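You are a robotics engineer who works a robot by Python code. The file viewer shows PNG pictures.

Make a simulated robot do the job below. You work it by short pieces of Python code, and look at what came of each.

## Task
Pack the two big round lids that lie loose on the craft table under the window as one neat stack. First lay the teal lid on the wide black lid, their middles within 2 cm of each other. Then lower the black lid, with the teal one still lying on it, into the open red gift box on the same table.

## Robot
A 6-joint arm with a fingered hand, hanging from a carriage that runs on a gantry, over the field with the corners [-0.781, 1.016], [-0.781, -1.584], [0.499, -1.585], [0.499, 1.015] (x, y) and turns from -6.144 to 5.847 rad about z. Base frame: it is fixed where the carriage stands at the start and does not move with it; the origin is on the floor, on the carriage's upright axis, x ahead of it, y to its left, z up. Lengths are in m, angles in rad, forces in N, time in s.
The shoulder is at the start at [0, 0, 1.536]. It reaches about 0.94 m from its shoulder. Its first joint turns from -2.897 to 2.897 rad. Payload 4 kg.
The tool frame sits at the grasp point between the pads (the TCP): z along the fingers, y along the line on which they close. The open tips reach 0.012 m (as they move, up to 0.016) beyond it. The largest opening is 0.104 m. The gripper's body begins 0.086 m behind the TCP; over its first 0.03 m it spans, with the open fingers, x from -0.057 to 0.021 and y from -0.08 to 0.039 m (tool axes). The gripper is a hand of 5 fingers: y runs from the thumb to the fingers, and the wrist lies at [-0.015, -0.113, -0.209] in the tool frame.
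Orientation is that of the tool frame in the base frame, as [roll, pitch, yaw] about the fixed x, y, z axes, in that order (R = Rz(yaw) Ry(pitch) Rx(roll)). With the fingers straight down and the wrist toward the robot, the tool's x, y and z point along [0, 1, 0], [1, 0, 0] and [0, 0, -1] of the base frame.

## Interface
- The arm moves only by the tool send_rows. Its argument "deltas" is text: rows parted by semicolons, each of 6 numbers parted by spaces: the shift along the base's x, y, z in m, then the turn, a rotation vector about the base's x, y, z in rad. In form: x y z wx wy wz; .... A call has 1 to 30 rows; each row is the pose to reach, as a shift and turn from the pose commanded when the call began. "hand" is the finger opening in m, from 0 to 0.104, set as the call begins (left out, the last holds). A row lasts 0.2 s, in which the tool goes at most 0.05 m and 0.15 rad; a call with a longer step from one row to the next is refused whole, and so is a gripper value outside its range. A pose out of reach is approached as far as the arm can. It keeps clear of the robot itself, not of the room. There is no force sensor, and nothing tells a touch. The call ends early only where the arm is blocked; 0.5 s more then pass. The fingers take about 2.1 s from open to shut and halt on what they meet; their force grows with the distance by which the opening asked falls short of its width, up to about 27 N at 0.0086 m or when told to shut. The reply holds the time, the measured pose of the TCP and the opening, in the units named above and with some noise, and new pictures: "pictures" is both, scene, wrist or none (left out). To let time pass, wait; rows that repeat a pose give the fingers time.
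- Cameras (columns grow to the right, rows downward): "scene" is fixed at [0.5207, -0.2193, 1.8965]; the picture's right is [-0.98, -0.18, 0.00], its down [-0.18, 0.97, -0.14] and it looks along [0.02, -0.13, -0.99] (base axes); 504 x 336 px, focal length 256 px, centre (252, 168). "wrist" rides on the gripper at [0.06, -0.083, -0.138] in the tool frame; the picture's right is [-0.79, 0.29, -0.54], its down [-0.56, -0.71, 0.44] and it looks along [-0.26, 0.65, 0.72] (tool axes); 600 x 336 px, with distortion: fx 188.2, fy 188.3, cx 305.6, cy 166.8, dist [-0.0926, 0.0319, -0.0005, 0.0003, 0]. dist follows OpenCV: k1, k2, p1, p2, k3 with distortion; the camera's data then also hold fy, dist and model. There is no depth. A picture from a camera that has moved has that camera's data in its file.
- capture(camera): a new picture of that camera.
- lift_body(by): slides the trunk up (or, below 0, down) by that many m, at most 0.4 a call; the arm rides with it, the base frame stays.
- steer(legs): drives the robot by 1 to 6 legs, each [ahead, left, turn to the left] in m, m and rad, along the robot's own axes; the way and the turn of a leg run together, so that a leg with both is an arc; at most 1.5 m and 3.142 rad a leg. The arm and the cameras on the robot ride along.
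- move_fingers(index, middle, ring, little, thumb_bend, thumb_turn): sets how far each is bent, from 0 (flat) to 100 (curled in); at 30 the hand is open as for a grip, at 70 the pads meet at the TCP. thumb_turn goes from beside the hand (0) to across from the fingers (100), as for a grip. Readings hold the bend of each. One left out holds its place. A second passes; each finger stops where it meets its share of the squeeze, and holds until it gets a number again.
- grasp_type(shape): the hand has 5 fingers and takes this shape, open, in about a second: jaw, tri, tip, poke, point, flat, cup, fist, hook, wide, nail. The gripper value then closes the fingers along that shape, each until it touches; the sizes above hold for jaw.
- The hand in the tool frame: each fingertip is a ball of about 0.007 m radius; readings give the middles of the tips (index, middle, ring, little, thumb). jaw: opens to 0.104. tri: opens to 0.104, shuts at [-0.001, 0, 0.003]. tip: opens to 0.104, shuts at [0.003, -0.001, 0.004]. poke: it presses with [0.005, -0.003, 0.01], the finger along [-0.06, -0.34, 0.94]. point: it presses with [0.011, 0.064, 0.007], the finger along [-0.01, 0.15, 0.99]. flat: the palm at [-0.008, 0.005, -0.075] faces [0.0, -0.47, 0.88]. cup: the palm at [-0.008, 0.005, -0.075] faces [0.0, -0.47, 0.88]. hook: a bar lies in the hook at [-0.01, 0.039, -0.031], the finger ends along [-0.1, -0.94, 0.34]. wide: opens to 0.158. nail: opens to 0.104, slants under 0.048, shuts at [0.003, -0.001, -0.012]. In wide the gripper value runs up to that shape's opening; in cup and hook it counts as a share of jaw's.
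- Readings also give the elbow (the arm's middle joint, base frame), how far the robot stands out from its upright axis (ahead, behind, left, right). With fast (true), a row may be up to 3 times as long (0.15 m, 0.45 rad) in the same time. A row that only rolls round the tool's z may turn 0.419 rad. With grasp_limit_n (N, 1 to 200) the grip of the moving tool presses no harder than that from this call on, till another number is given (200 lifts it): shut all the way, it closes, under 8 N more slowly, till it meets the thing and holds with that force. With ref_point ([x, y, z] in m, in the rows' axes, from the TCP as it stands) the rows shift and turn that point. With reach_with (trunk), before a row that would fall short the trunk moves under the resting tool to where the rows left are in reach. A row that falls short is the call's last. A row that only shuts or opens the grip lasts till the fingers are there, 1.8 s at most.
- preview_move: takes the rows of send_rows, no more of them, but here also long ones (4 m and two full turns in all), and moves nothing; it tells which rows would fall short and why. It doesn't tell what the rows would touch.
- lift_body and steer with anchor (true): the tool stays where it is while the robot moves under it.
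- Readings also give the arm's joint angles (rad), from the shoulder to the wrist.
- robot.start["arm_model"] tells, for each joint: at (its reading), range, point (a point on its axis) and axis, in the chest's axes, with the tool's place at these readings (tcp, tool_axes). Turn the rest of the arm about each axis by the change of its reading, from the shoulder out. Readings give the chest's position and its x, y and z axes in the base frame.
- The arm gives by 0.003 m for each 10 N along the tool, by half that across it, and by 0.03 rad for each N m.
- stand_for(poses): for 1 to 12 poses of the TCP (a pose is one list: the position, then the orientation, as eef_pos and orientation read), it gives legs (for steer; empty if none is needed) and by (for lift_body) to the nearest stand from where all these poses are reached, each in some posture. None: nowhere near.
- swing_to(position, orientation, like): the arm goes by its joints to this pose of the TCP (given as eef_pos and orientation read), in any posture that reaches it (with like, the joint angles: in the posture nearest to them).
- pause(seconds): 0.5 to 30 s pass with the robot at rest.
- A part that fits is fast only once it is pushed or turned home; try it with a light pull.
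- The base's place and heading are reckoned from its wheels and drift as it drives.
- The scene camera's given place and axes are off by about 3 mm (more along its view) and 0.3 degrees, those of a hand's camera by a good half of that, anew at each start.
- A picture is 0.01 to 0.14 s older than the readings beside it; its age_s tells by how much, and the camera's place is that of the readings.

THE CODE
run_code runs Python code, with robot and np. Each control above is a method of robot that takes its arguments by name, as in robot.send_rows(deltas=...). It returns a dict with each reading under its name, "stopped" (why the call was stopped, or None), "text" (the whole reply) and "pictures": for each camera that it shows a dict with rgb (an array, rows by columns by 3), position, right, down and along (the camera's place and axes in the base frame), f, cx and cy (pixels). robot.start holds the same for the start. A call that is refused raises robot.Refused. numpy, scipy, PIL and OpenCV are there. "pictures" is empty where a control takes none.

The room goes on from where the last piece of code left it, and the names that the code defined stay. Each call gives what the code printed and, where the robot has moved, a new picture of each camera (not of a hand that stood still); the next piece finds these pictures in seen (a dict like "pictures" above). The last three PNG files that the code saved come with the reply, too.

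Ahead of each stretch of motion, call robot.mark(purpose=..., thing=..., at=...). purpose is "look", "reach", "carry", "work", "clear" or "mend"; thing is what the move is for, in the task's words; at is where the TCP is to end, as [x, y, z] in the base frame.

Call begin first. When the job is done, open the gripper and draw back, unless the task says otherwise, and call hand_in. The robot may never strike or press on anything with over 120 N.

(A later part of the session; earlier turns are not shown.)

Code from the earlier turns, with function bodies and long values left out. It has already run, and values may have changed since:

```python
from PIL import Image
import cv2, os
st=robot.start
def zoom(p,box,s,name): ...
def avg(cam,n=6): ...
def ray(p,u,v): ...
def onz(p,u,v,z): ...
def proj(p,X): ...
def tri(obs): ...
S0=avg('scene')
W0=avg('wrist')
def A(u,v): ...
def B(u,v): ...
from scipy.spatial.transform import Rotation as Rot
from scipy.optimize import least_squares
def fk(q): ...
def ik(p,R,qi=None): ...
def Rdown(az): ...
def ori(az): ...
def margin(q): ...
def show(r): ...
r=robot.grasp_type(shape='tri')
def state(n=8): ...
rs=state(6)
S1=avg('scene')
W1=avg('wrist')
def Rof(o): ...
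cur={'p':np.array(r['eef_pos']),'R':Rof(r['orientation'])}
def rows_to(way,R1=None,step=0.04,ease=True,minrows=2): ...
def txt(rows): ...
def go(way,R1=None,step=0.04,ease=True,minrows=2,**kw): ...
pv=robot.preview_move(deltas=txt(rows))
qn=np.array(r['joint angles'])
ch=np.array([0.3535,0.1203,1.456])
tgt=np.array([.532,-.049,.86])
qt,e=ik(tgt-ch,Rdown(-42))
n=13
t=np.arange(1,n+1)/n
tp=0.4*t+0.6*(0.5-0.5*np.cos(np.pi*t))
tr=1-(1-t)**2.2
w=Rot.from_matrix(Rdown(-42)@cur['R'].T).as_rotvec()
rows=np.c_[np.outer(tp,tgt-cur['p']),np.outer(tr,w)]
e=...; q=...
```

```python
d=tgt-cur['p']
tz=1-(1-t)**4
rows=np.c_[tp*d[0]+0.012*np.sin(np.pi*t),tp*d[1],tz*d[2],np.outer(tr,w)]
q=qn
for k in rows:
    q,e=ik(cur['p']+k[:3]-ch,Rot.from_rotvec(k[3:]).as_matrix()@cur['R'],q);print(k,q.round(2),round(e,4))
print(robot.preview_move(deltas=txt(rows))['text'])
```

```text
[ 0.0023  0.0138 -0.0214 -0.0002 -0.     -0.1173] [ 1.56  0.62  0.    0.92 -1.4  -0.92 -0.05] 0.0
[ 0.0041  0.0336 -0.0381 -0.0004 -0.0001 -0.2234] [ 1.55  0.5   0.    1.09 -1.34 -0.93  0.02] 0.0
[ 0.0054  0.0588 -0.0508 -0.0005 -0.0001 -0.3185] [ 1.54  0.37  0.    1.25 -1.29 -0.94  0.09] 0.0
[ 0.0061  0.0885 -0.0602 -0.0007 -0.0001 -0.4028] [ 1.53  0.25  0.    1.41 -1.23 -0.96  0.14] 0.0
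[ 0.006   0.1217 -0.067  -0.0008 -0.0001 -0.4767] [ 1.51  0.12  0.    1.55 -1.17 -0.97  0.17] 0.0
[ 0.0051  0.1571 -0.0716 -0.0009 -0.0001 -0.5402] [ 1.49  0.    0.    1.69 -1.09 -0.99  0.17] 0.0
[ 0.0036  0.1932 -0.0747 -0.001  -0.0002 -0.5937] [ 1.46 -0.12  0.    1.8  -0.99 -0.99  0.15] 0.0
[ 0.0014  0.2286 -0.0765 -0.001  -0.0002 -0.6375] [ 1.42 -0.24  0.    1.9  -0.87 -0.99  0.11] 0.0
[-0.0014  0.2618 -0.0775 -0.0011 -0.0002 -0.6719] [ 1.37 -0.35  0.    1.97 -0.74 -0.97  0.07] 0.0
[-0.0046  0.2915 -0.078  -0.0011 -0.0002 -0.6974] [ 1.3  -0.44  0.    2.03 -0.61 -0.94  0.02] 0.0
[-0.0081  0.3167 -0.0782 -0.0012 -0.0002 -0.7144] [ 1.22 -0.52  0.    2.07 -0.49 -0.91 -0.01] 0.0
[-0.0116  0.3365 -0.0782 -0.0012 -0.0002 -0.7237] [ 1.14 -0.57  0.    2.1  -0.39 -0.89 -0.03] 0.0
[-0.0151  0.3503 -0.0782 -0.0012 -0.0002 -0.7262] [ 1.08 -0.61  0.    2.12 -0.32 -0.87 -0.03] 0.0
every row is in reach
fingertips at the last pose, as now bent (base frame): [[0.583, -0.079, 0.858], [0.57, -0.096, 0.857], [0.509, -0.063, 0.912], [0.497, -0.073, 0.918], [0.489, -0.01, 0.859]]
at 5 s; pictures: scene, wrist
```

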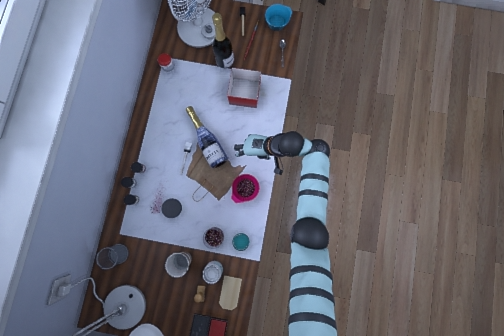

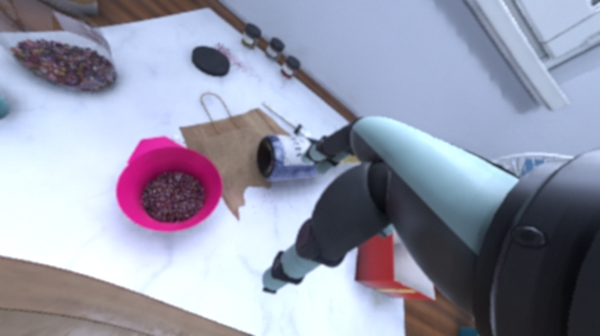

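```python
def send(rows,**kw):
    r=robot.send_rows(deltas=txt(rows),**kw)
    if r['stopped']: 
        print('STOPPED',r['text']);cur['p']=np.array(r['eef_pos']);cur['R']=Rof(r['orientation'])
    else:
        cur['p']=cur['p']+rows[-1,:3];cur['R']=Rot.from_rotvec(rows[-1,3:]).as_matrix()@cur['R']
    return r
r=send(rows,hand=0.098);show(r);print(cur['p'])
W2=avg('wrist');S2=avg('scene')
zoom(W2,(0,0,600,336),2,'a.png')
zoom(W2,(100,140,340,320),5,'b.png')
```

```text
stopped None
time 8.1
eef_pos [0.5329, -0.0498, 0.863]
orientation [-3.14, -0.001, 0.844]
grip_width 0.0973
bend [33.0, 32.0, 95.0, 96.0, 32.0, 98.0]
fingertips [[0.0113, 0.055, 0.0035], [-0.0099, 0.0557, 0.0038], [-0.0257, -0.0069, -0.0558], [-0.0406, -0.0103, -0.0625], [-0.0011, -0.0573, 0.0019]]
joint angles [1.082, -0.611, 0.0, 2.129, -0.335, -0.876, -0.03]
robot x, y, heading [0.3565, 0.1238, -0.0]
chest position [0.3545, 0.1207, 1.4559]
[ 0.532 -0.049  0.86 ]
at 8 s; pictures: scene, wrist, a.png, b.png
```

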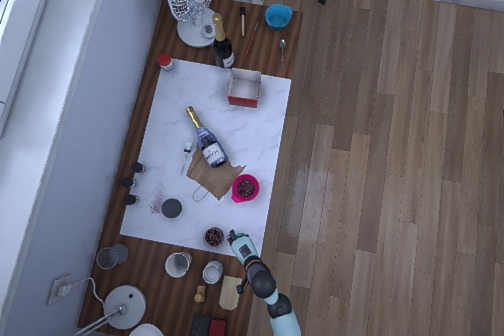

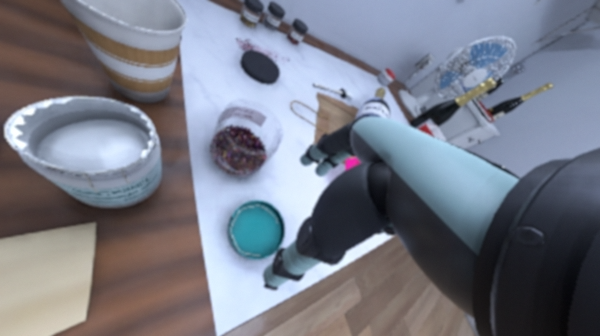

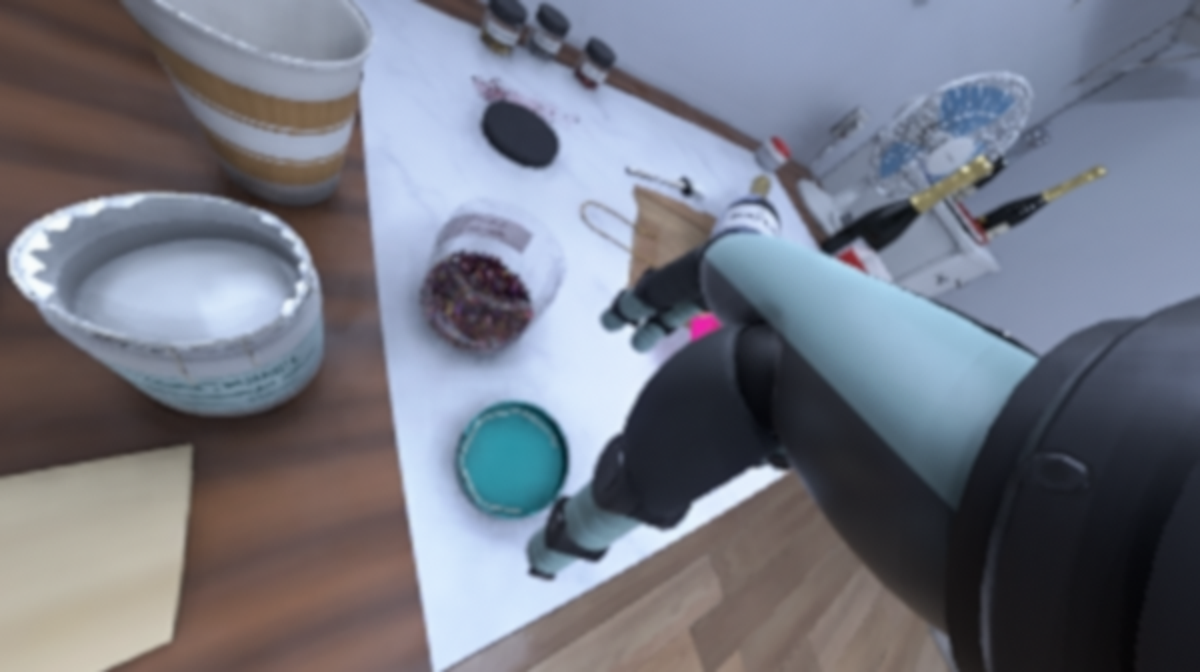

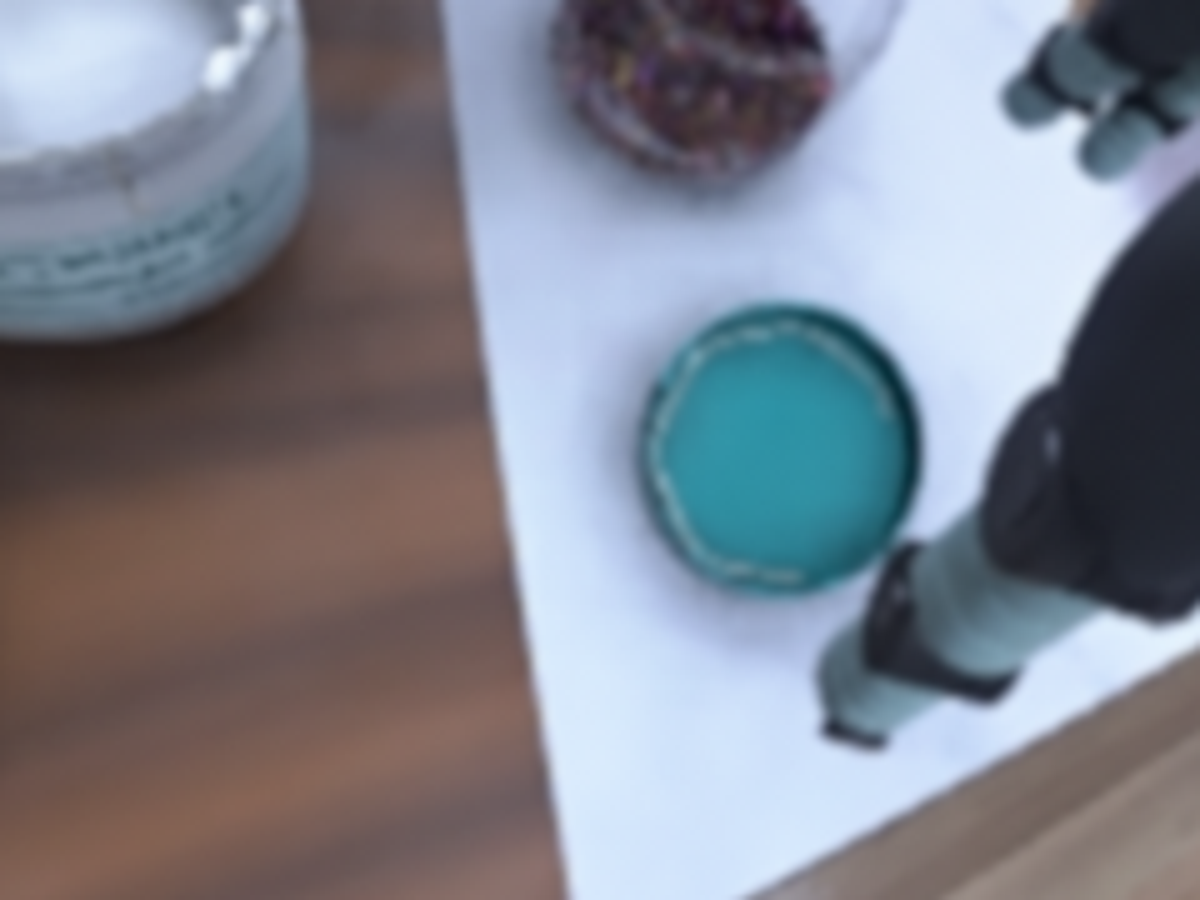

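```python
from scipy.ndimage import map_coordinates
def edges(p,c,rmin,rmax,chan=0,angs=None,gamma=1.0):
    im=(np.asarray(p['rgb'],float)/255)[...,chan]**gamma;out=[]
    for a in (np.arange(0,360,6) if angs is None else angs):
        d=np.array([np.cos(np.radians(a)),np.sin(np.radians(a))]);s=np.arange(rmin,rmax,0.1)
        v=map_coordinates(im,[c[1]+s*d[1],c[0]+s*d[0]],order=3,mode='nearest');g=np.gradient(v)
        g=np.convolve(g,np.ones(7)/7,'same');i=np.argmax(g)
        out.append(np.array(c)+s[i]*d)
    return np.array(out)
th=np.linspace(0,2*np.pi,120,endpoint=False)
def circ(x,y,r,z): return np.c_[x+r*np.cos(th),y+r*np.sin(th),np.full(len(th),z)]
from scipy.spatial import ConvexHull
def hull_res(U,E):
    h=ConvexHull(U);return (E@h.equations[:,:2].T+h.equations[:,2]).max(1)
def cyl(p,x,y,r,z0,z1): return proj(p,np.r_[circ(x,y,r,z0),circ(x,y,r,z1)])
def overlay(p,box,s,name,sets):
    im=Image.fromarray(np.clip(p['rgb'],0,255).astype(np.uint8)).crop(box);im=np.array(im.resize((im.width*s,im.height*s),Image.BICUBIC))
    for U,col in sets:
        for u,v in U: cv2.circle(im,(int((u+.5-box[0])*s),int((v+.5-box[1])*s)),1,col,-1)
    if name: Image.fromarray(im).save(name)
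    return im
Eb={'W0':edges(W0,(237.5,27.5),3,14),'W1':edges(W1,(210.5,60.5),8,24),'W2':edges(W2,(259.5,66.5),8,25),'S':edges(S0,(171.4,207.7),6,13)}
Et={'W0':edges(W0,(141,29.5),6,26),'W2':edges(W2,(255.7,229.3),23,32,angs=np.r_[75:385:6]),'S':edges(S0,(240.5,241.4),6,12)}
V={'W0':W0,'W1':W1,'W2':W2,'S':S0}
def fit(E,keys,x0,fix={}):
    names=['x','y','r','z0','h']
    free=[i for i,n in enumerate(names) if n not in fix]
    def full(v):
        a=np.array(x0,float);a[free]=v
        for n in fix: a[names.index(n)]=fix[n]
        return a
    f=lambda v:(lambda a:np.concatenate([hull_res(cyl(V[k],a[0],a[1],a[2],a[3],a[3]+a[4]),E[k]) for k in keys]))(full(v))
    s=least_squares(f,np.array(x0)[free],loss='soft_l1',f_scale=.3,x_scale=.001,diff_step=1e-4)
    return full(s.x),np.median(np.abs(s.fun))
b0=[.865,-.136,.043,.745,.012];t0=[.54,-.049,.0375,.745,.012]
print('black',fit(Eb,['W1','W2'],b0))
for k in Eb: print('black',k,fit(Eb,[k],b0,{'z0':.745}))
for k in Et: print('teal',k,fit(Et,[k],t0,{'z0':.745}))
a=fit(Eb,['W1','W2'],b0)[0]
ims=[overlay(V[k],(int(Eb[k][:,0].mean())-30,int(Eb[k][:,1].mean())-25,int(Eb[k][:,0].mean())+30,int(Eb[k][:,1].mean())+25),8,None,[(Eb[k],(255,0,0)),(cyl(V[k],*a[:4],a[3]+a[4]),(0,255,0))]) for k in Eb]
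Image.fromarray(np.vstack([np.hstack(ims[:2]),np.hstack(ims[2:])])).save('a.png')
overlay(W2,(215,190,300,275),10,'b.png',[(Et['W2'],(255,0,0))])
zoom(W2,(170,0,400,160),6,'c.png')
```

```text
black (array([ 0.8577, -0.1309,  0.042 ,  0.7496,  0.0133]), np.float64(0.5431393811982872))
black W0 (array([ 0.8633, -0.1291,  0.0409,  0.745 ,  0.0129]), np.float64(0.08988390019721493))
black W1 (array([ 0.8604, -0.1288,  0.042 ,  0.745 ,  0.014 ]), np.float64(0.10652385880237958))
black W2 (array([ 0.8663, -0.1341,  0.0428,  0.745 ,  0.0138]), np.float64(0.1114606843438537))
black S (array([ 0.8674, -0.1348,  0.0428,  0.745 ,  0.0134]), np.float64(0.06252189805559993))
teal W0 (array([ 0.5369, -0.0413,  0.0368,  0.745 ,  0.0117]), np.float64(0.11552678968437391))
teal W2 (array([ 0.5329, -0.0473,  0.0376,  0.745 ,  0.0122]), np.float64(0.10635999867239576))
teal S (array([ 0.5401, -0.049 ,  0.0365,  0.745 ,  0.0215]), np.float64(0.08862378654821867))
at 8 s; pictures: a.png, b.png, c.png
```

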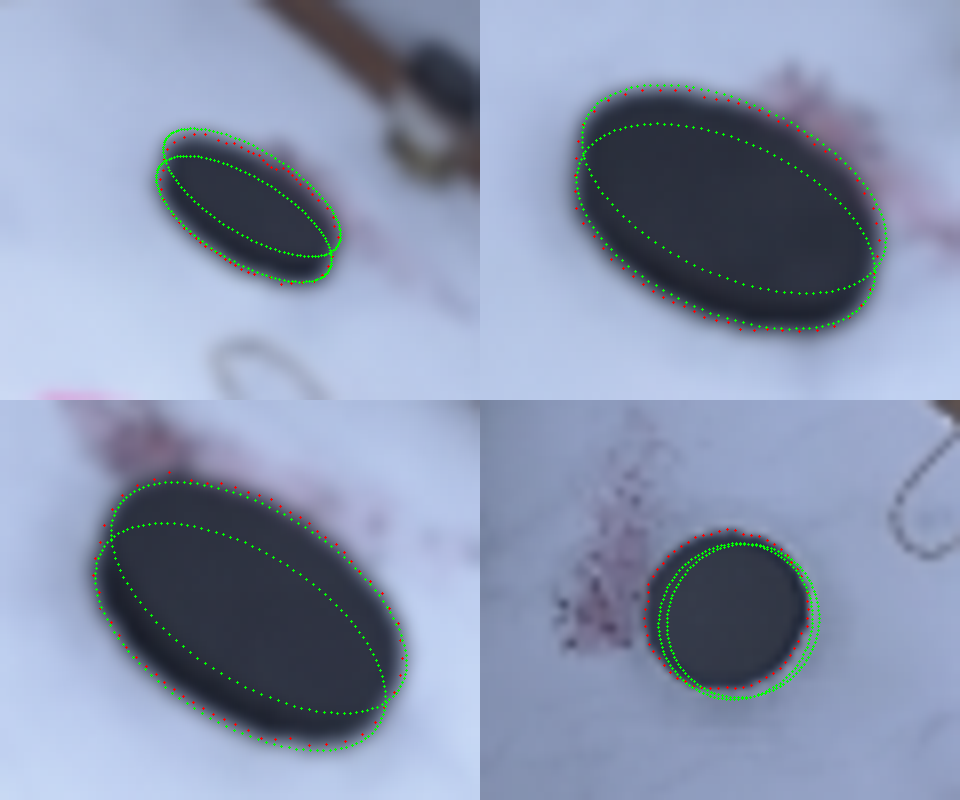

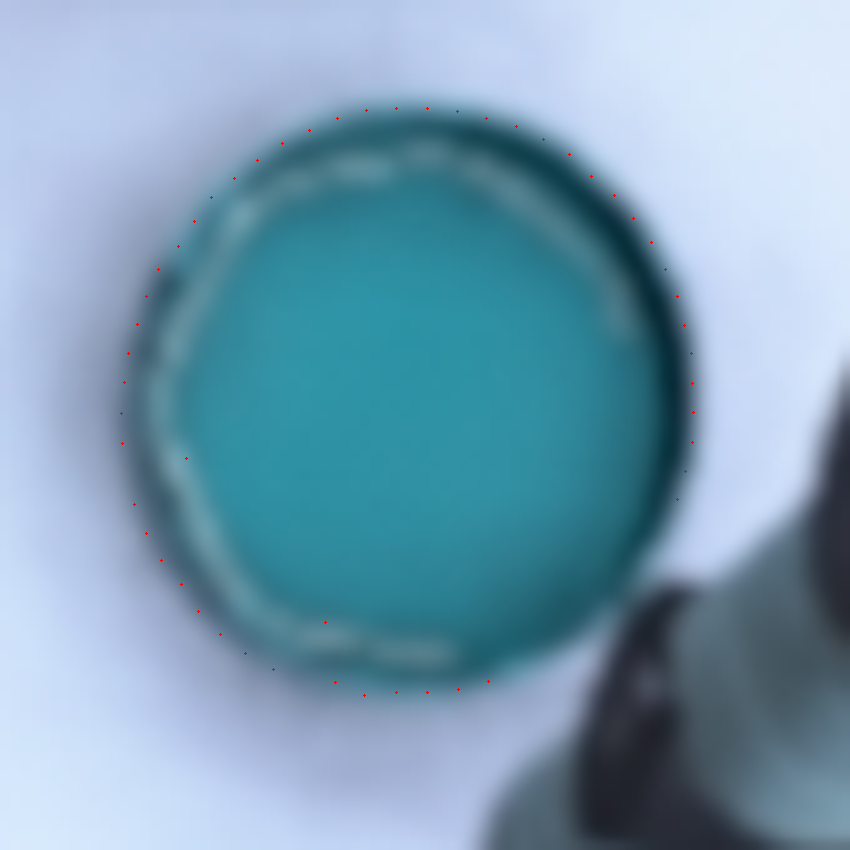

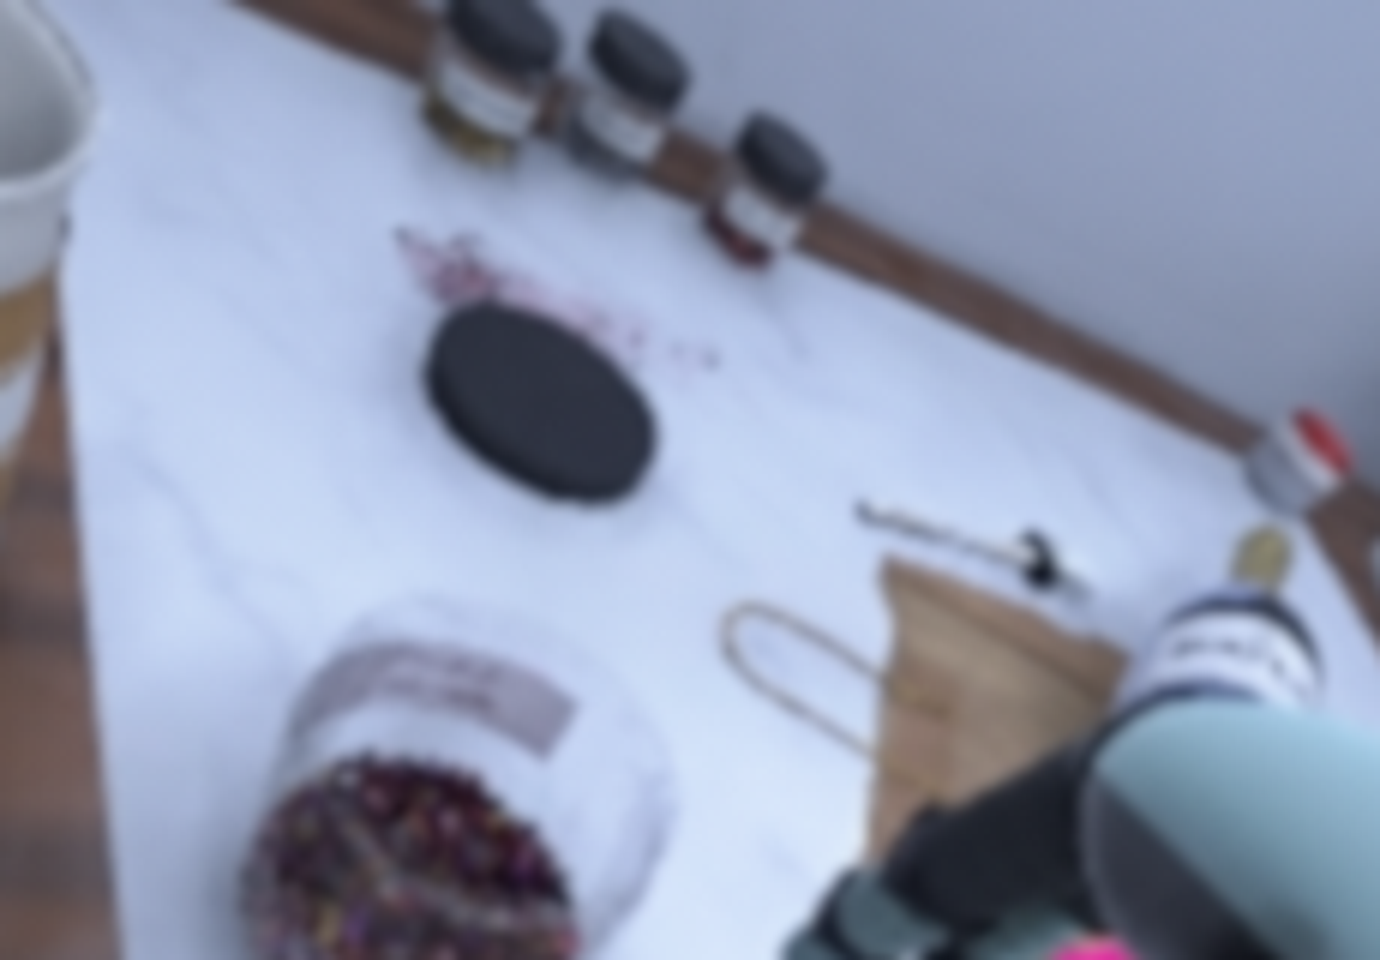

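```python
# camera in tool frame from start
Rs=Rof(st['orientation']);ps=np.array(st['eef_pos']);w=st['pictures']['wrist']
Rc_t=Rs.T@np.c_[w['right'],w['down'],w['along']];pc_t=Rs.T@(w['position']-ps);print(Rc_t,pc_t)
def tcp_of(p):
    R=np.c_[p['right'],p['down'],p['along']]@Rc_t.T
    return p['position']-R@pc_t,R
for p in (W0,W1,W2):
    a,R=tcp_of(p);print(a,Rot.from_matrix(R).as_euler('xyz'))
r=go([[.533,-.047,.795]],step=0.03);show(r);print(cur['p'])
W3=avg('wrist');V['W3']=W3
a,R=tcp_of(W3);print(a,Rot.from_matrix(R).as_euler('xyz'))
zoom(W3,(180,130,380,320),5,'b.png')
```

```text
[[-0.7888 -0.5579 -0.2583]
 [ 0.2891 -0.7074  0.645 ]
 [-0.5427  0.4341  0.7192]] [ 0.0606 -0.0824 -0.1379]
[ 0.1953 -0.5179  1.0194] [3.141 0.    1.571]
[ 0.5472 -0.3986  0.9386] [3.1408 0.0001 1.5679]
[ 0.5312 -0.0485  0.8627] [ 3.139  -0.0005  0.8436]
stopped None
time 9.1
eef_pos [0.535, -0.0463, 0.7964]
orientation [-3.14, -0.001, 0.844]
grip_width 0.0973
bend [33.0, 32.0, 95.0, 96.0, 32.0, 98.0]
fingertips [[0.0113, 0.055, 0.0035], [-0.0099, 0.0557, 0.0038], [-0.0257, -0.0069, -0.0558], [-0.0406, -0.0103, -0.0625], [-0.0011, -0.0573, 0.0019]]
joint angles [0.981, -0.572, 0.0, 1.902, -0.199, -0.691, -0.079]
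robot x, y, heading [0.3565, 0.1238, -0.0]
chest position [0.3544, 0.1208, 1.456]
[ 0.533 -0.047  0.795]
[ 0.533  -0.046   0.7955] [ 3.1413 -0.0009  0.8435]
at 9 s; pictures: scene, wrist, b.png
```

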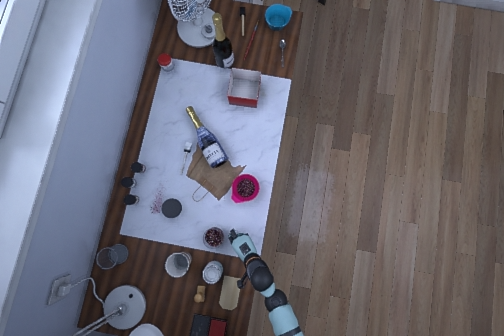

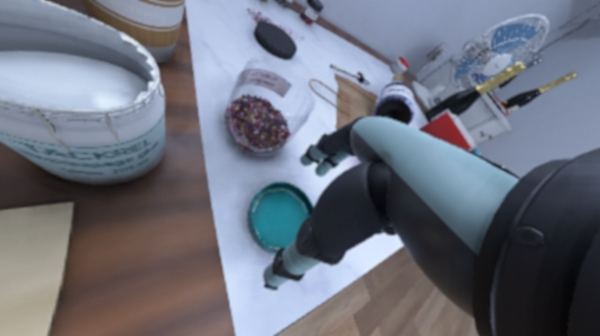

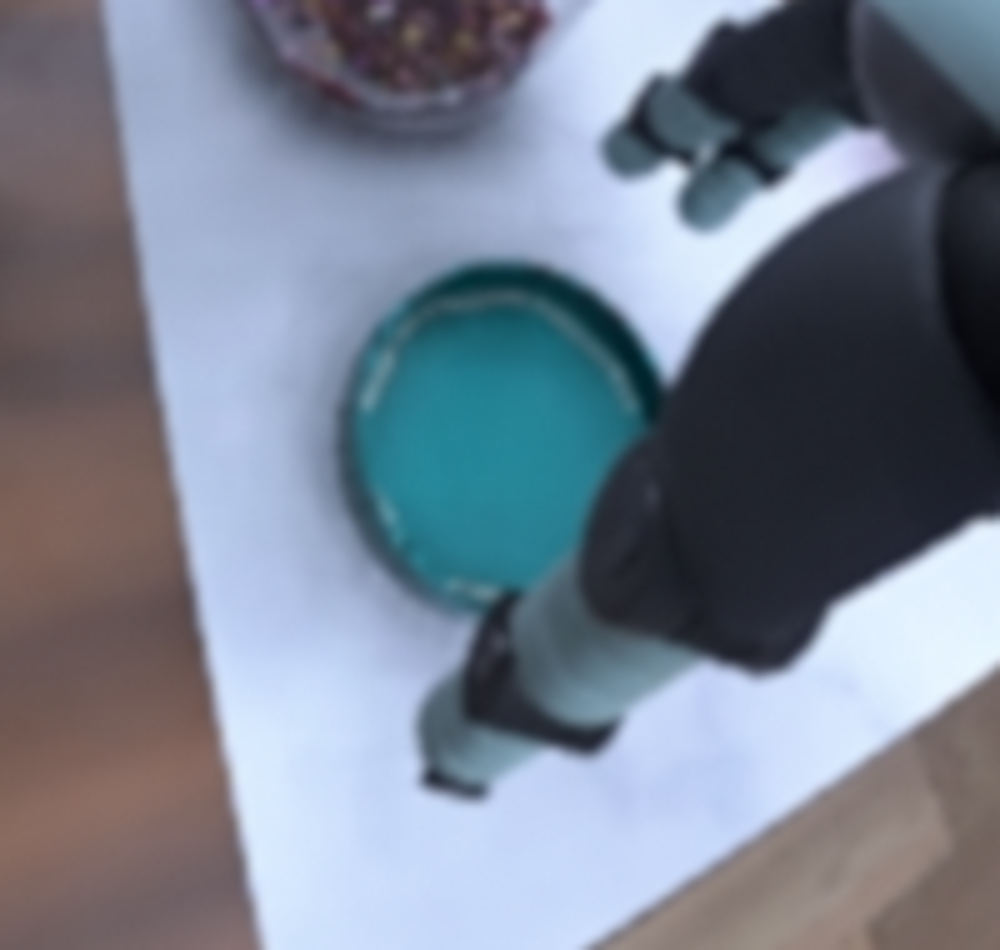

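```python
Et['W3']=edges(W3,(281,217),28,38,angs=np.r_[105:345:6])
Eb['W3']=edges(W3,(274.5,38.5),8,28)
def line_edge(p,a,b,n=25,w=5):
    im=np.asarray(p['rgb'],float)[...,2];a=np.array(a,float);b=np.array(b,float);d=(b-a)/np.linalg.norm(b-a);nn=np.array([-d[1],d[0]]);out=[]
    for t in np.linspace(0,1,n):
        c=a+(b-a)*t;s=np.arange(-w,w,.1);v=map_coordinates(im,[c[1]+s*nn[1],c[0]+s*nn[0]],order=3,mode='nearest')
        g=np.abs(np.convolve(np.gradient(v),np.ones(9)/9,'same'));out.append(c+s[np.argmax(g)]*nn)
    return np.array(out)
def seg(p,P0,P1,n=20,w=4):
    X=np.array(P0)+np.outer(np.linspace(0,1,n),np.array(P1)-np.array(P0));U=proj(p,X);out=[]
    for i in range(n-1):
        if 3<U[i,0]<p['rgb'].shape[1]-4 and 3<U[i,1]<p['rgb'].shape[0]-4: out.append(line_edge(p,U[i],U[i+1],1,w)[0])
    return np.array(out)
# mat's left edge (y~0.018) and front edge (x~0.442)
L={'S':seg(S0,[.46,.018,.745],[1.04,.018,.745],30,3),'W0':seg(W0,[.46,.024,.745],[.60,.024,.745],12,4),'W2':seg(W2,[.45,.02,.745],[.78,.02,.745],25,6),'W3':seg(W3,[.45,.02,.745],[.75,.02,.745],25,6),'W1':seg(W1,[.85,.022,.745],[1.03,.022,.745],12,4)}
F={'S':seg(S0,[.442,0,.745],[.442,-.8,.745],30,3),'W0':seg(W0,[.44,0,.745],[.44,-.5,.745],25,4),'W2':seg(W2,[.437,.015,.745],[.437,-.12,.745],12,6),'W3':seg(W3,[.437,-.05,.745],[.437,-.14,.745],10,6),'W1':seg(W1,[.438,-.2,.745],[.438,-.48,.745],20,6)}
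def adj(p,dt,dr,dtw=np.zeros(3),drw=np.zeros(3)):
    R=np.c_[p['right'],p['down'],p['along']];q=dict(p)
    pos=p['position']+R@dt+dtw;R=Rot.from_rotvec(drw).as_matrix()@R@Rot.from_rotvec(dr).as_matrix()
    q['position']=pos;q['right'],q['down'],q['along']=R.T;return q
def views(x):
    out={'S':adj(S0,x[0:3],x[3:6])};ks=[k for k in V if k!='S']
    for i,k in enumerate(ks):
        e=x[27+6*i:33+6*i];p=adj(V[k],x[6:9],x[9:12],e[:3],e[3:]);out[k]=p
    for k in ('S','W0'):   # express in the odometry frame after the drive
        p=out[k];c=np.array([.354,.12,0]);Rz=Rot.from_rotvec([0,0,x[14]]).as_matrix()
        out[k]=adj(p,np.zeros(3),np.zeros(3),Rz@(p['position']-c)+c-p['position']+[x[12],x[13],0],[0,0,x[14]])
    return out
def line_res(p,E,z,kind,a,b):
    out=[]
    for u,v in E:
        P=onz(p,u,v,z);Q=P.copy()
        if kind=='L':Q[1]=a+b*(P[0]-.6)
        else:Q[0]=a-b*(P[1]+.2)
        dvec=np.array([1,b,0]) if kind=='L' else np.array([-b,1,0])
        U=proj(p,[Q,Q+.001*dvec]);d=U[1]-U[0];d/=np.linalg.norm(d);out.append(np.cross(np.r_[d,0],np.r_[U[0]-[u,v],0])[2])
    return np.array(out)
def resid(x):
    W=views(x);z=x[15];o=[]
    for k in Eb:o.append(hull_res(cyl(W[k],x[16],x[17],x[18],z,z+x[19]),Eb[k])/.6)
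    for k in Et:o.append(hull_res(cyl(W[k],x[20],x[21],x[22],z,z+x[23]),Et[k])/.6)
    for k in L:o.append(line_res(W[k],L[k],z,'L',x[24],x[26])/.6)
    for k in F:o.append(line_res(W[k],F[k],z,'F',x[25],x[26])/.6)
    o=np.concatenate(o);o=np.sign(o)*np.sqrt(2*(np.sqrt(1+o*o)-1))
    pr=[x[0:3]/[.003,.003,.005],x[3:6]/.005,x[6:9]/.0017,x[9:12]/.003,x[12:15]/[.006,.006,.006],x[27:]/np.tile([.0006]*3+[.0012]*3,len(V)-1)]
    return np.r_[o,np.concatenate(pr)]
x0=np.zeros(27+6*(len(V)-1));x0[15:27]=[.745,.862,-.132,.042,.0135,.533,-.047,.037,.012,.02,.438,0]
s=least_squares(resid,x0,x_scale=.001,max_nfev=25);x=s.x
sd=np.sqrt(np.diag(np.linalg.inv(s.jac.T@s.jac)))
print('scene',x[:6],'wrist',x[6:12],'odo',x[12:15]);print('z',x[15],sd[15],'black',x[16:20],sd[16:20],'teal',x[20:24],sd[20:24],x[24:27]);print(x[27:].reshape(-1,6),np.median(np.abs(s.fun)))
WV=views(x)
a,R=tcp_of(W3);tips=a+np.array(r['fingertips'])@R.T
overlay(W3,(220,130,360,310),6,'a.png',[(proj(W3,tips),(255,0,0)),(proj(WV['W3'],tips),(0,255,0)),(cyl(WV['W3'],x[20],x[21],x[22],x[15],x[15]+x[23]),(255,255,0))])
```

```text
scene [ 0.0015  0.0011  0.001  -0.0015  0.0054  0.0023] wrist [ 0.0012 -0.0005  0.001   0.0001  0.0009  0.0011] odo [-0.0011  0.0002  0.0041]
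z 0.7507507568345828 0.0019794447986129105 black [ 0.8577 -0.1325  0.0418  0.0133] [0.0012 0.001  0.0002 0.0004] teal [ 0.5328 -0.0471  0.0363  0.0131] [0.0014 0.0013 0.0002 0.0004] [ 0.0182  0.4386 -0.0027]
[[ 0.0001 -0.      0.0003  0.0002 -0.0006  0.0003]
 [ 0.0002  0.0001  0.0003  0.0005 -0.0007  0.    ]
 [ 0.0002 -0.0008 -0.0007 -0.0001  0.001  -0.0001]
 [-0.0004  0.0007  0.      0.0004  0.0003 -0.0003]] 0.2439974153861541
at 9 s; pictures: a.png
```

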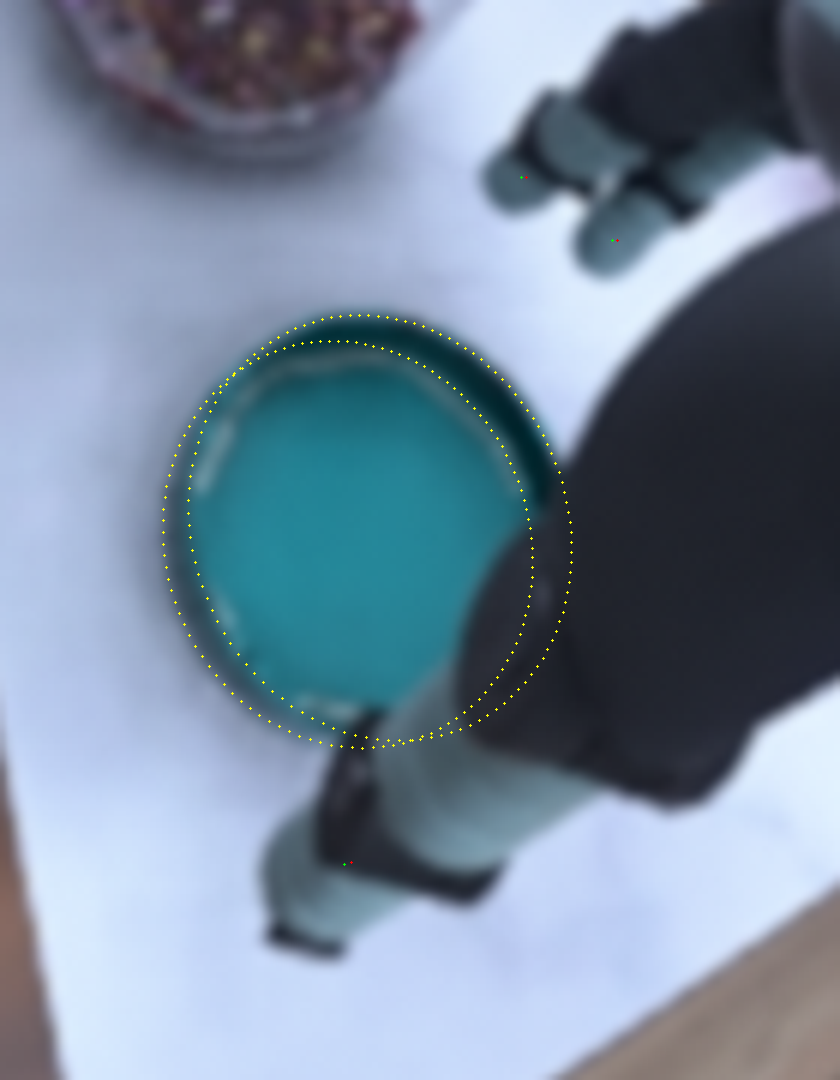

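```python
robot.mark(purpose='reach',thing='teal lid',at=[.533,-.047,.764])
r=go([[.5325,-.0475,.7632]],step=0.015);show(r)
r=send(np.zeros((1,6)),hand=0.0,grasp_limit_n=10);show(r)
W4=avg('wrist')
a,R=tcp_of(W4);print(a);tips=a+np.array(r['fingertips'])@R.T;print(tips)
W4a=adj(W4,x[6:9],x[9:12])
overlay(W4,(220,130,380,310),6,'a.png',[(proj(W4a,tips),(0,255,0)),(cyl(W4a,x[20],x[21],x[22],x[15],x[15]+x[23]),(255,255,0))])
```

```text
stopped None
time 10.1
eef_pos [0.5319, -0.048, 0.7629]
orientation [-3.14, -0.001, 0.844]
grip_width 0.0973
bend [33.0, 32.0, 95.0, 96.0, 32.0, 98.0]
fingertips [[0.0113, 0.055, 0.0035], [-0.0099, 0.0557, 0.0038], [-0.0257, -0.0069, -0.0558], [-0.0406, -0.0103, -0.0625], [-0.0011, -0.0573, 0.0019]]
joint angles [0.991, -0.534, 0.0, 1.775, -0.194, -0.604, -0.105]
robot x, y, heading [0.3565, 0.1238, -0.0]
chest position [0.3544, 0.1208, 1.456]
stopped None
time 11.6
eef_pos [0.5317, -0.0479, 0.763]
orientation [-3.14, -0.001, 0.844]
grip_width 0.0667
bend [45.0, 44.0, 95.0, 96.0, 45.0, 99.0]
fingertips [[0.0089, 0.0397, 0.0048], [-0.0105, 0.0407, 0.0036], [-0.0257, -0.0069, -0.0558], [-0.0406, -0.0103, -0.0625], [-0.0006, -0.0421, 0.0028]]
joint angles [0.99, -0.536, 0.0, 1.777, -0.194, -0.604, -0.105]
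robot x, y, heading [0.3565, 0.1238, -0.0]
chest position [0.3544, 0.1208, 1.456]
[ 0.5331 -0.0471  0.7631]
[[ 0.5687 -0.0669  0.7583]
 [ 0.5565 -0.082   0.7595]
 [ 0.5108 -0.0617  0.8189]
 [ 0.4984 -0.0706  0.8256]
 [ 0.5013 -0.0196  0.7603]]
at 12 s; pictures: scene, wrist, a.png
```

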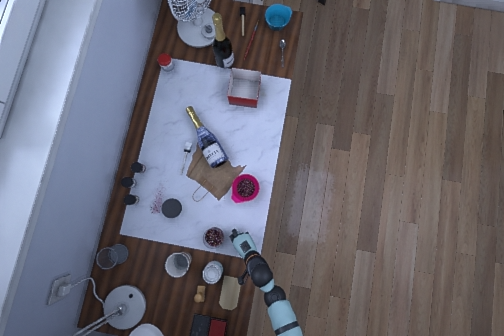

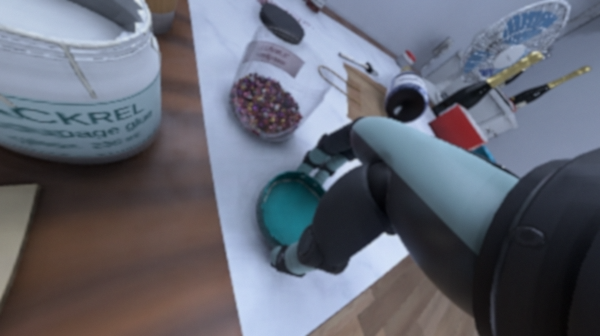

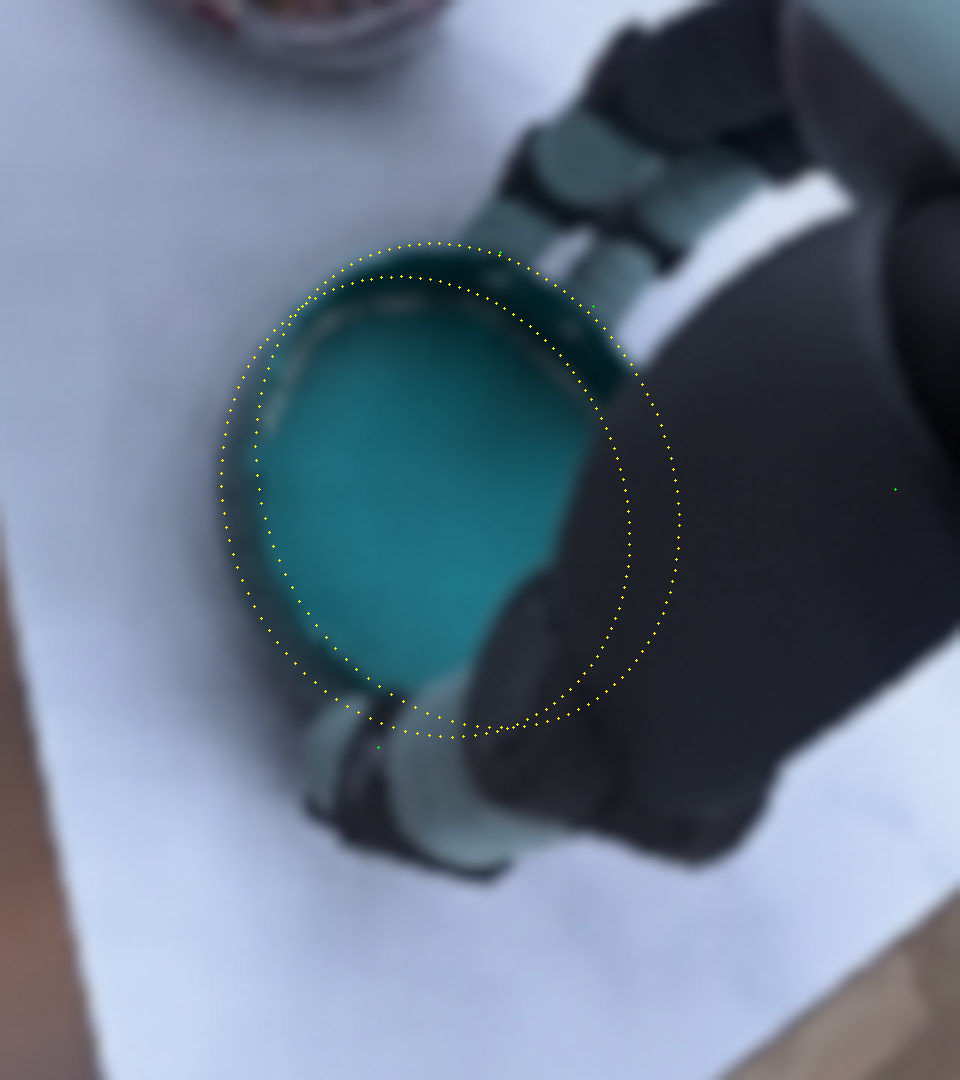

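```python
ims=[]
for k,p in (('W3',WV['W3']),('W4',W4a)):
    ims.append(overlay(p,(215,20,335,160),5,None,[(proj(p,circ(.648,-.049,.041,z)),c) for z,c in ((.751,(255,0,0)),(.82,(0,255,0)),(.84,(255,255,0)))]))
Image.fromarray(np.hstack(ims)).save('a.png')
```

```text
at 12 s; pictures: a.png
```

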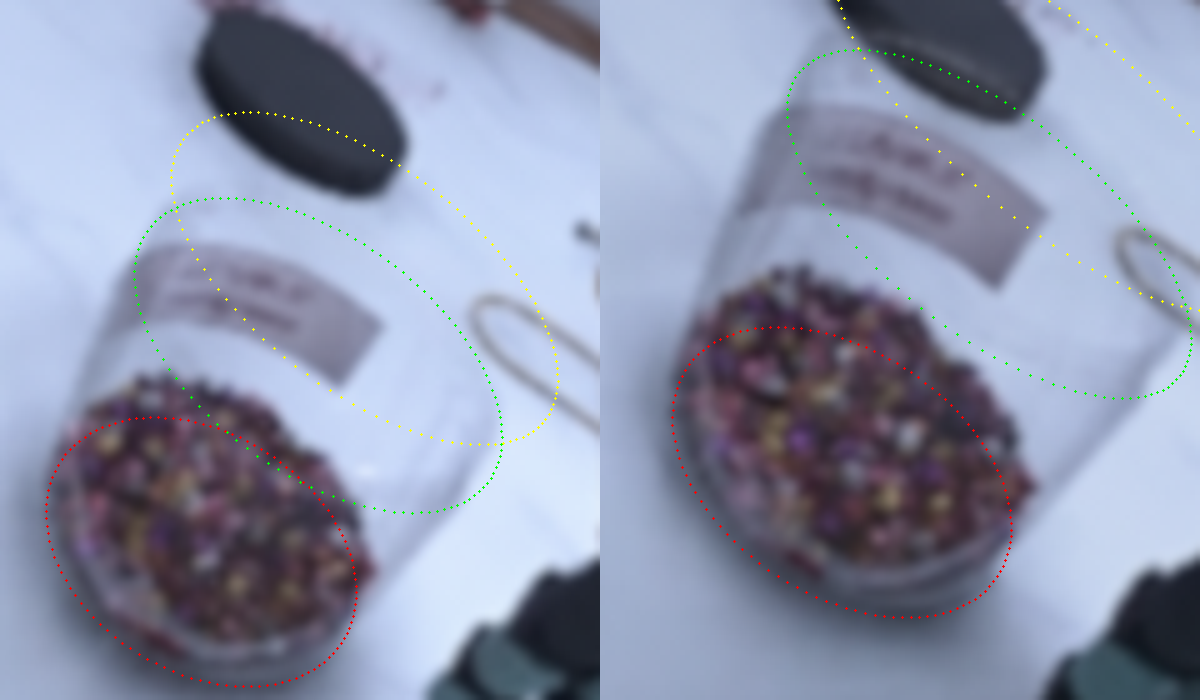

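```python
rows=rows_to([[.5325,-.0475,.88],[.8577,-.1325,.88],[.8577,-.1325,.82]],step=0.035)
print(len(rows));print(robot.preview_move(deltas=txt(rows))['text'])
robot.mark(purpose='carry',thing='teal lid',at=[.8577,-.1325,.777])
r=send(rows);show(r);print(cur['p'])
W5=avg('wrist');S5=avg('scene')
a,R=tcp_of(W5);print(a,Rot.from_matrix(R).as_euler('xyz'))
a4,R4=tcp_of(W4)
def moved(P,a0,R0,a1,R1): return (P-a0)@R0@R1.T+a1
tealP=np.r_[circ(x[20],x[21],x[22],x[15]),circ(x[20],x[21],x[22],x[15]+x[23])]
W5a=adj(W5,x[6:9],x[9:12])
overlay(W5,(200,130,380,310),6,'a.png',[(proj(W5a,moved(tealP,a4,R4,a,R)),(255,255,0)),(cyl(W5a,x[16],x[17],x[18],x[15],x[15]+x[19]),(255,0,0))])
```

```text
17
every row is in reach
fingertips at the last pose, as now bent (base frame): [[0.894, -0.152, 0.817], [0.882, -0.167, 0.817], [0.836, -0.147, 0.877], [0.823, -0.157, 0.883], [0.826, -0.104, 0.818]]
stopped None
time 15.5
eef_pos [0.8597, -0.1331, 0.8204]
orientation [-3.138, -0.001, 0.844]
grip_width 0.0669
bend [45.0, 44.0, 100.0, 100.0, 44.0, 99.0]
fingertips [[0.009, 0.039, 0.0036], [-0.0105, 0.0407, 0.0036], [-0.0269, -0.0051, -0.0662], [-0.0429, -0.008, -0.0702], [-0.0003, -0.0407, 0.0031]]
joint angles [0.374, 0.272, 0.0, 1.187, 0.307, -0.822, 0.056]
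robot x, y, heading [0.3565, 0.1238, -0.0]
chest position [0.3544, 0.1208, 1.456]
[ 0.8577 -0.1325  0.82  ]
[ 0.8593 -0.1315  0.8212] [-3.1414 -0.0026  0.8445]
at 16 s; pictures: scene, wrist, a.png
```

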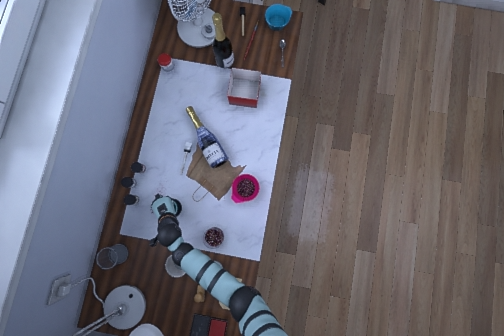

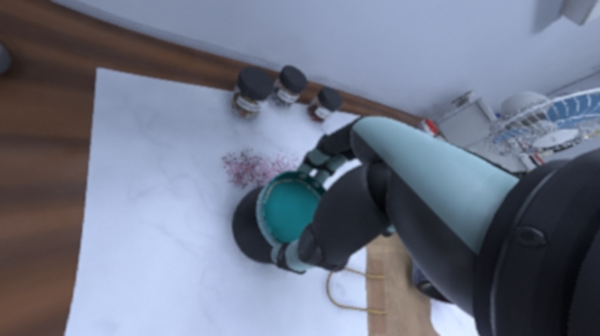

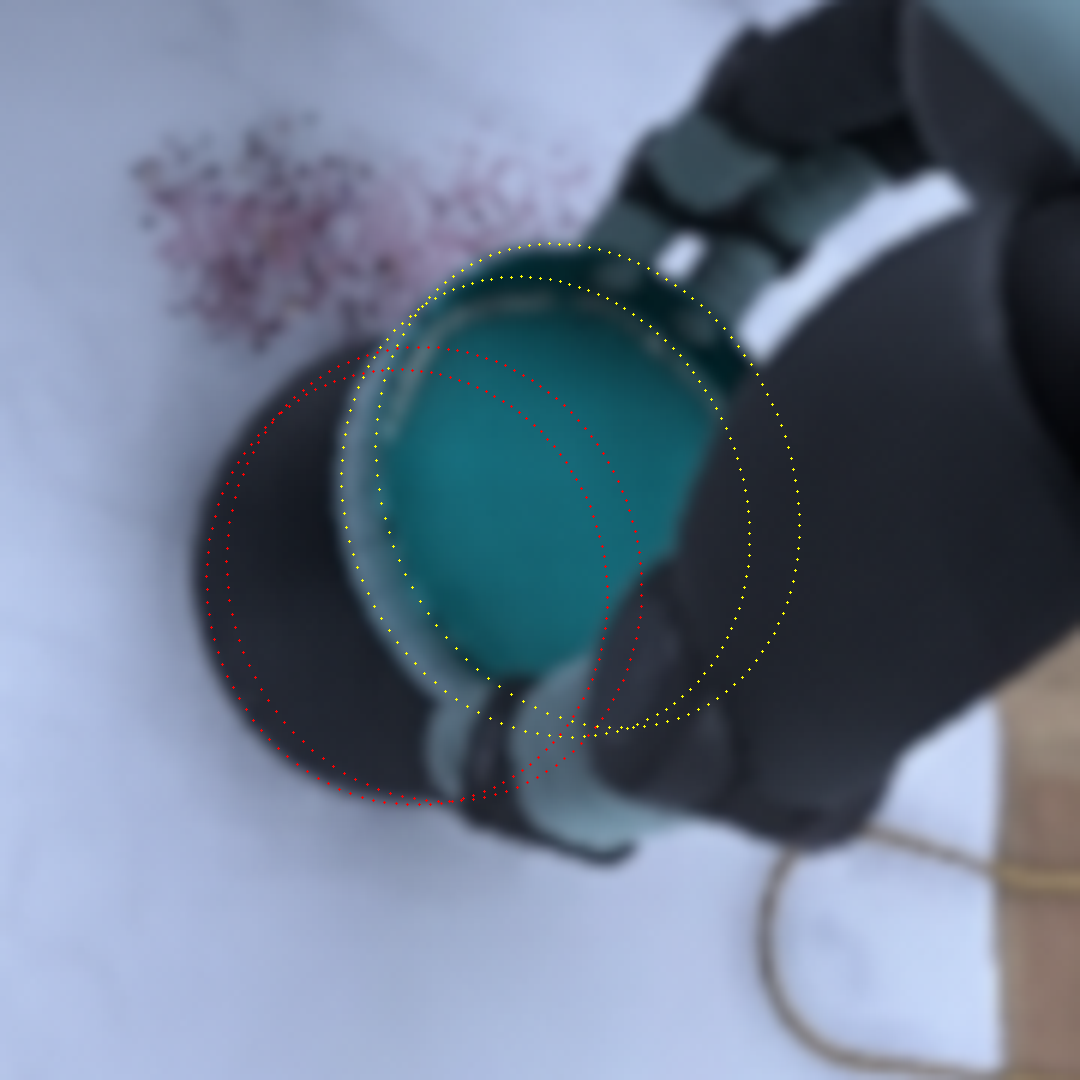

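```python
c=proj(W5a,[x[16],x[17],x[15]+.007])[0]
E5=edges(W5,c,30,44,angs=np.r_[92:255:5])
f=least_squares(lambda v:hull_res(cyl(W5a,v[0],v[1],x[18],x[15],x[15]+x[19]),E5),x[16:18],x_scale=.001,diff_step=1e-4,loss='soft_l1');print('black',f.x,np.abs(f.fun).mean());bl=f.x
f=least_squares(lambda v:hull_res(cyl(W5a,v[0],v[1],v[2],x[15],x[15]+x[19]),E5),x[16:19],x_scale=.001,diff_step=1e-4,loss='soft_l1');print('black r free',f.x,np.abs(f.fun).mean())
tc=moved(np.array([[x[20],x[21],x[15]]]),a4,R4,a,R)[0];print('teal predicted',tc)
# teal rim points read off the enlarged picture
pts=np.array([(333,480),(345,570),(385,650),(350,385),(470,265),(560,246),(660,275),(735,335)])/6-.5+[200,130]
f=least_squares(lambda v:hull_res(cyl(W5a,v[0],v[1],x[22],tc[2],tc[2]+x[23]),pts),tc[:2],x_scale=.001,diff_step=1e-4);print('teal',f.x,f.fun);tl=f.x
print(bl-tl)
overlay(W5,(200,130,380,310),6,'a.png',[(E5,(0,255,0)),(cyl(W5a,*tl,x[22],tc[2],tc[2]+x[23]),(255,255,0)),(cyl(W5a,*bl,x[18],x[15],x[15]+x[19]),(255,0,0))]);
```

```text
black [ 0.8596 -0.1302] 0.2803633703318285
black r free [ 0.8595 -0.1314  0.0428] 0.12172674094577937
teal predicted [ 0.8589 -0.1314  0.8088]
teal [ 0.8589 -0.13  ] [-0.1574  0.4086  0.8642  0.2577 -0.416  -0.127   0.67    1.593 ]
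[ 0.0006 -0.0002]
at 16 s; pictures: a.png
```

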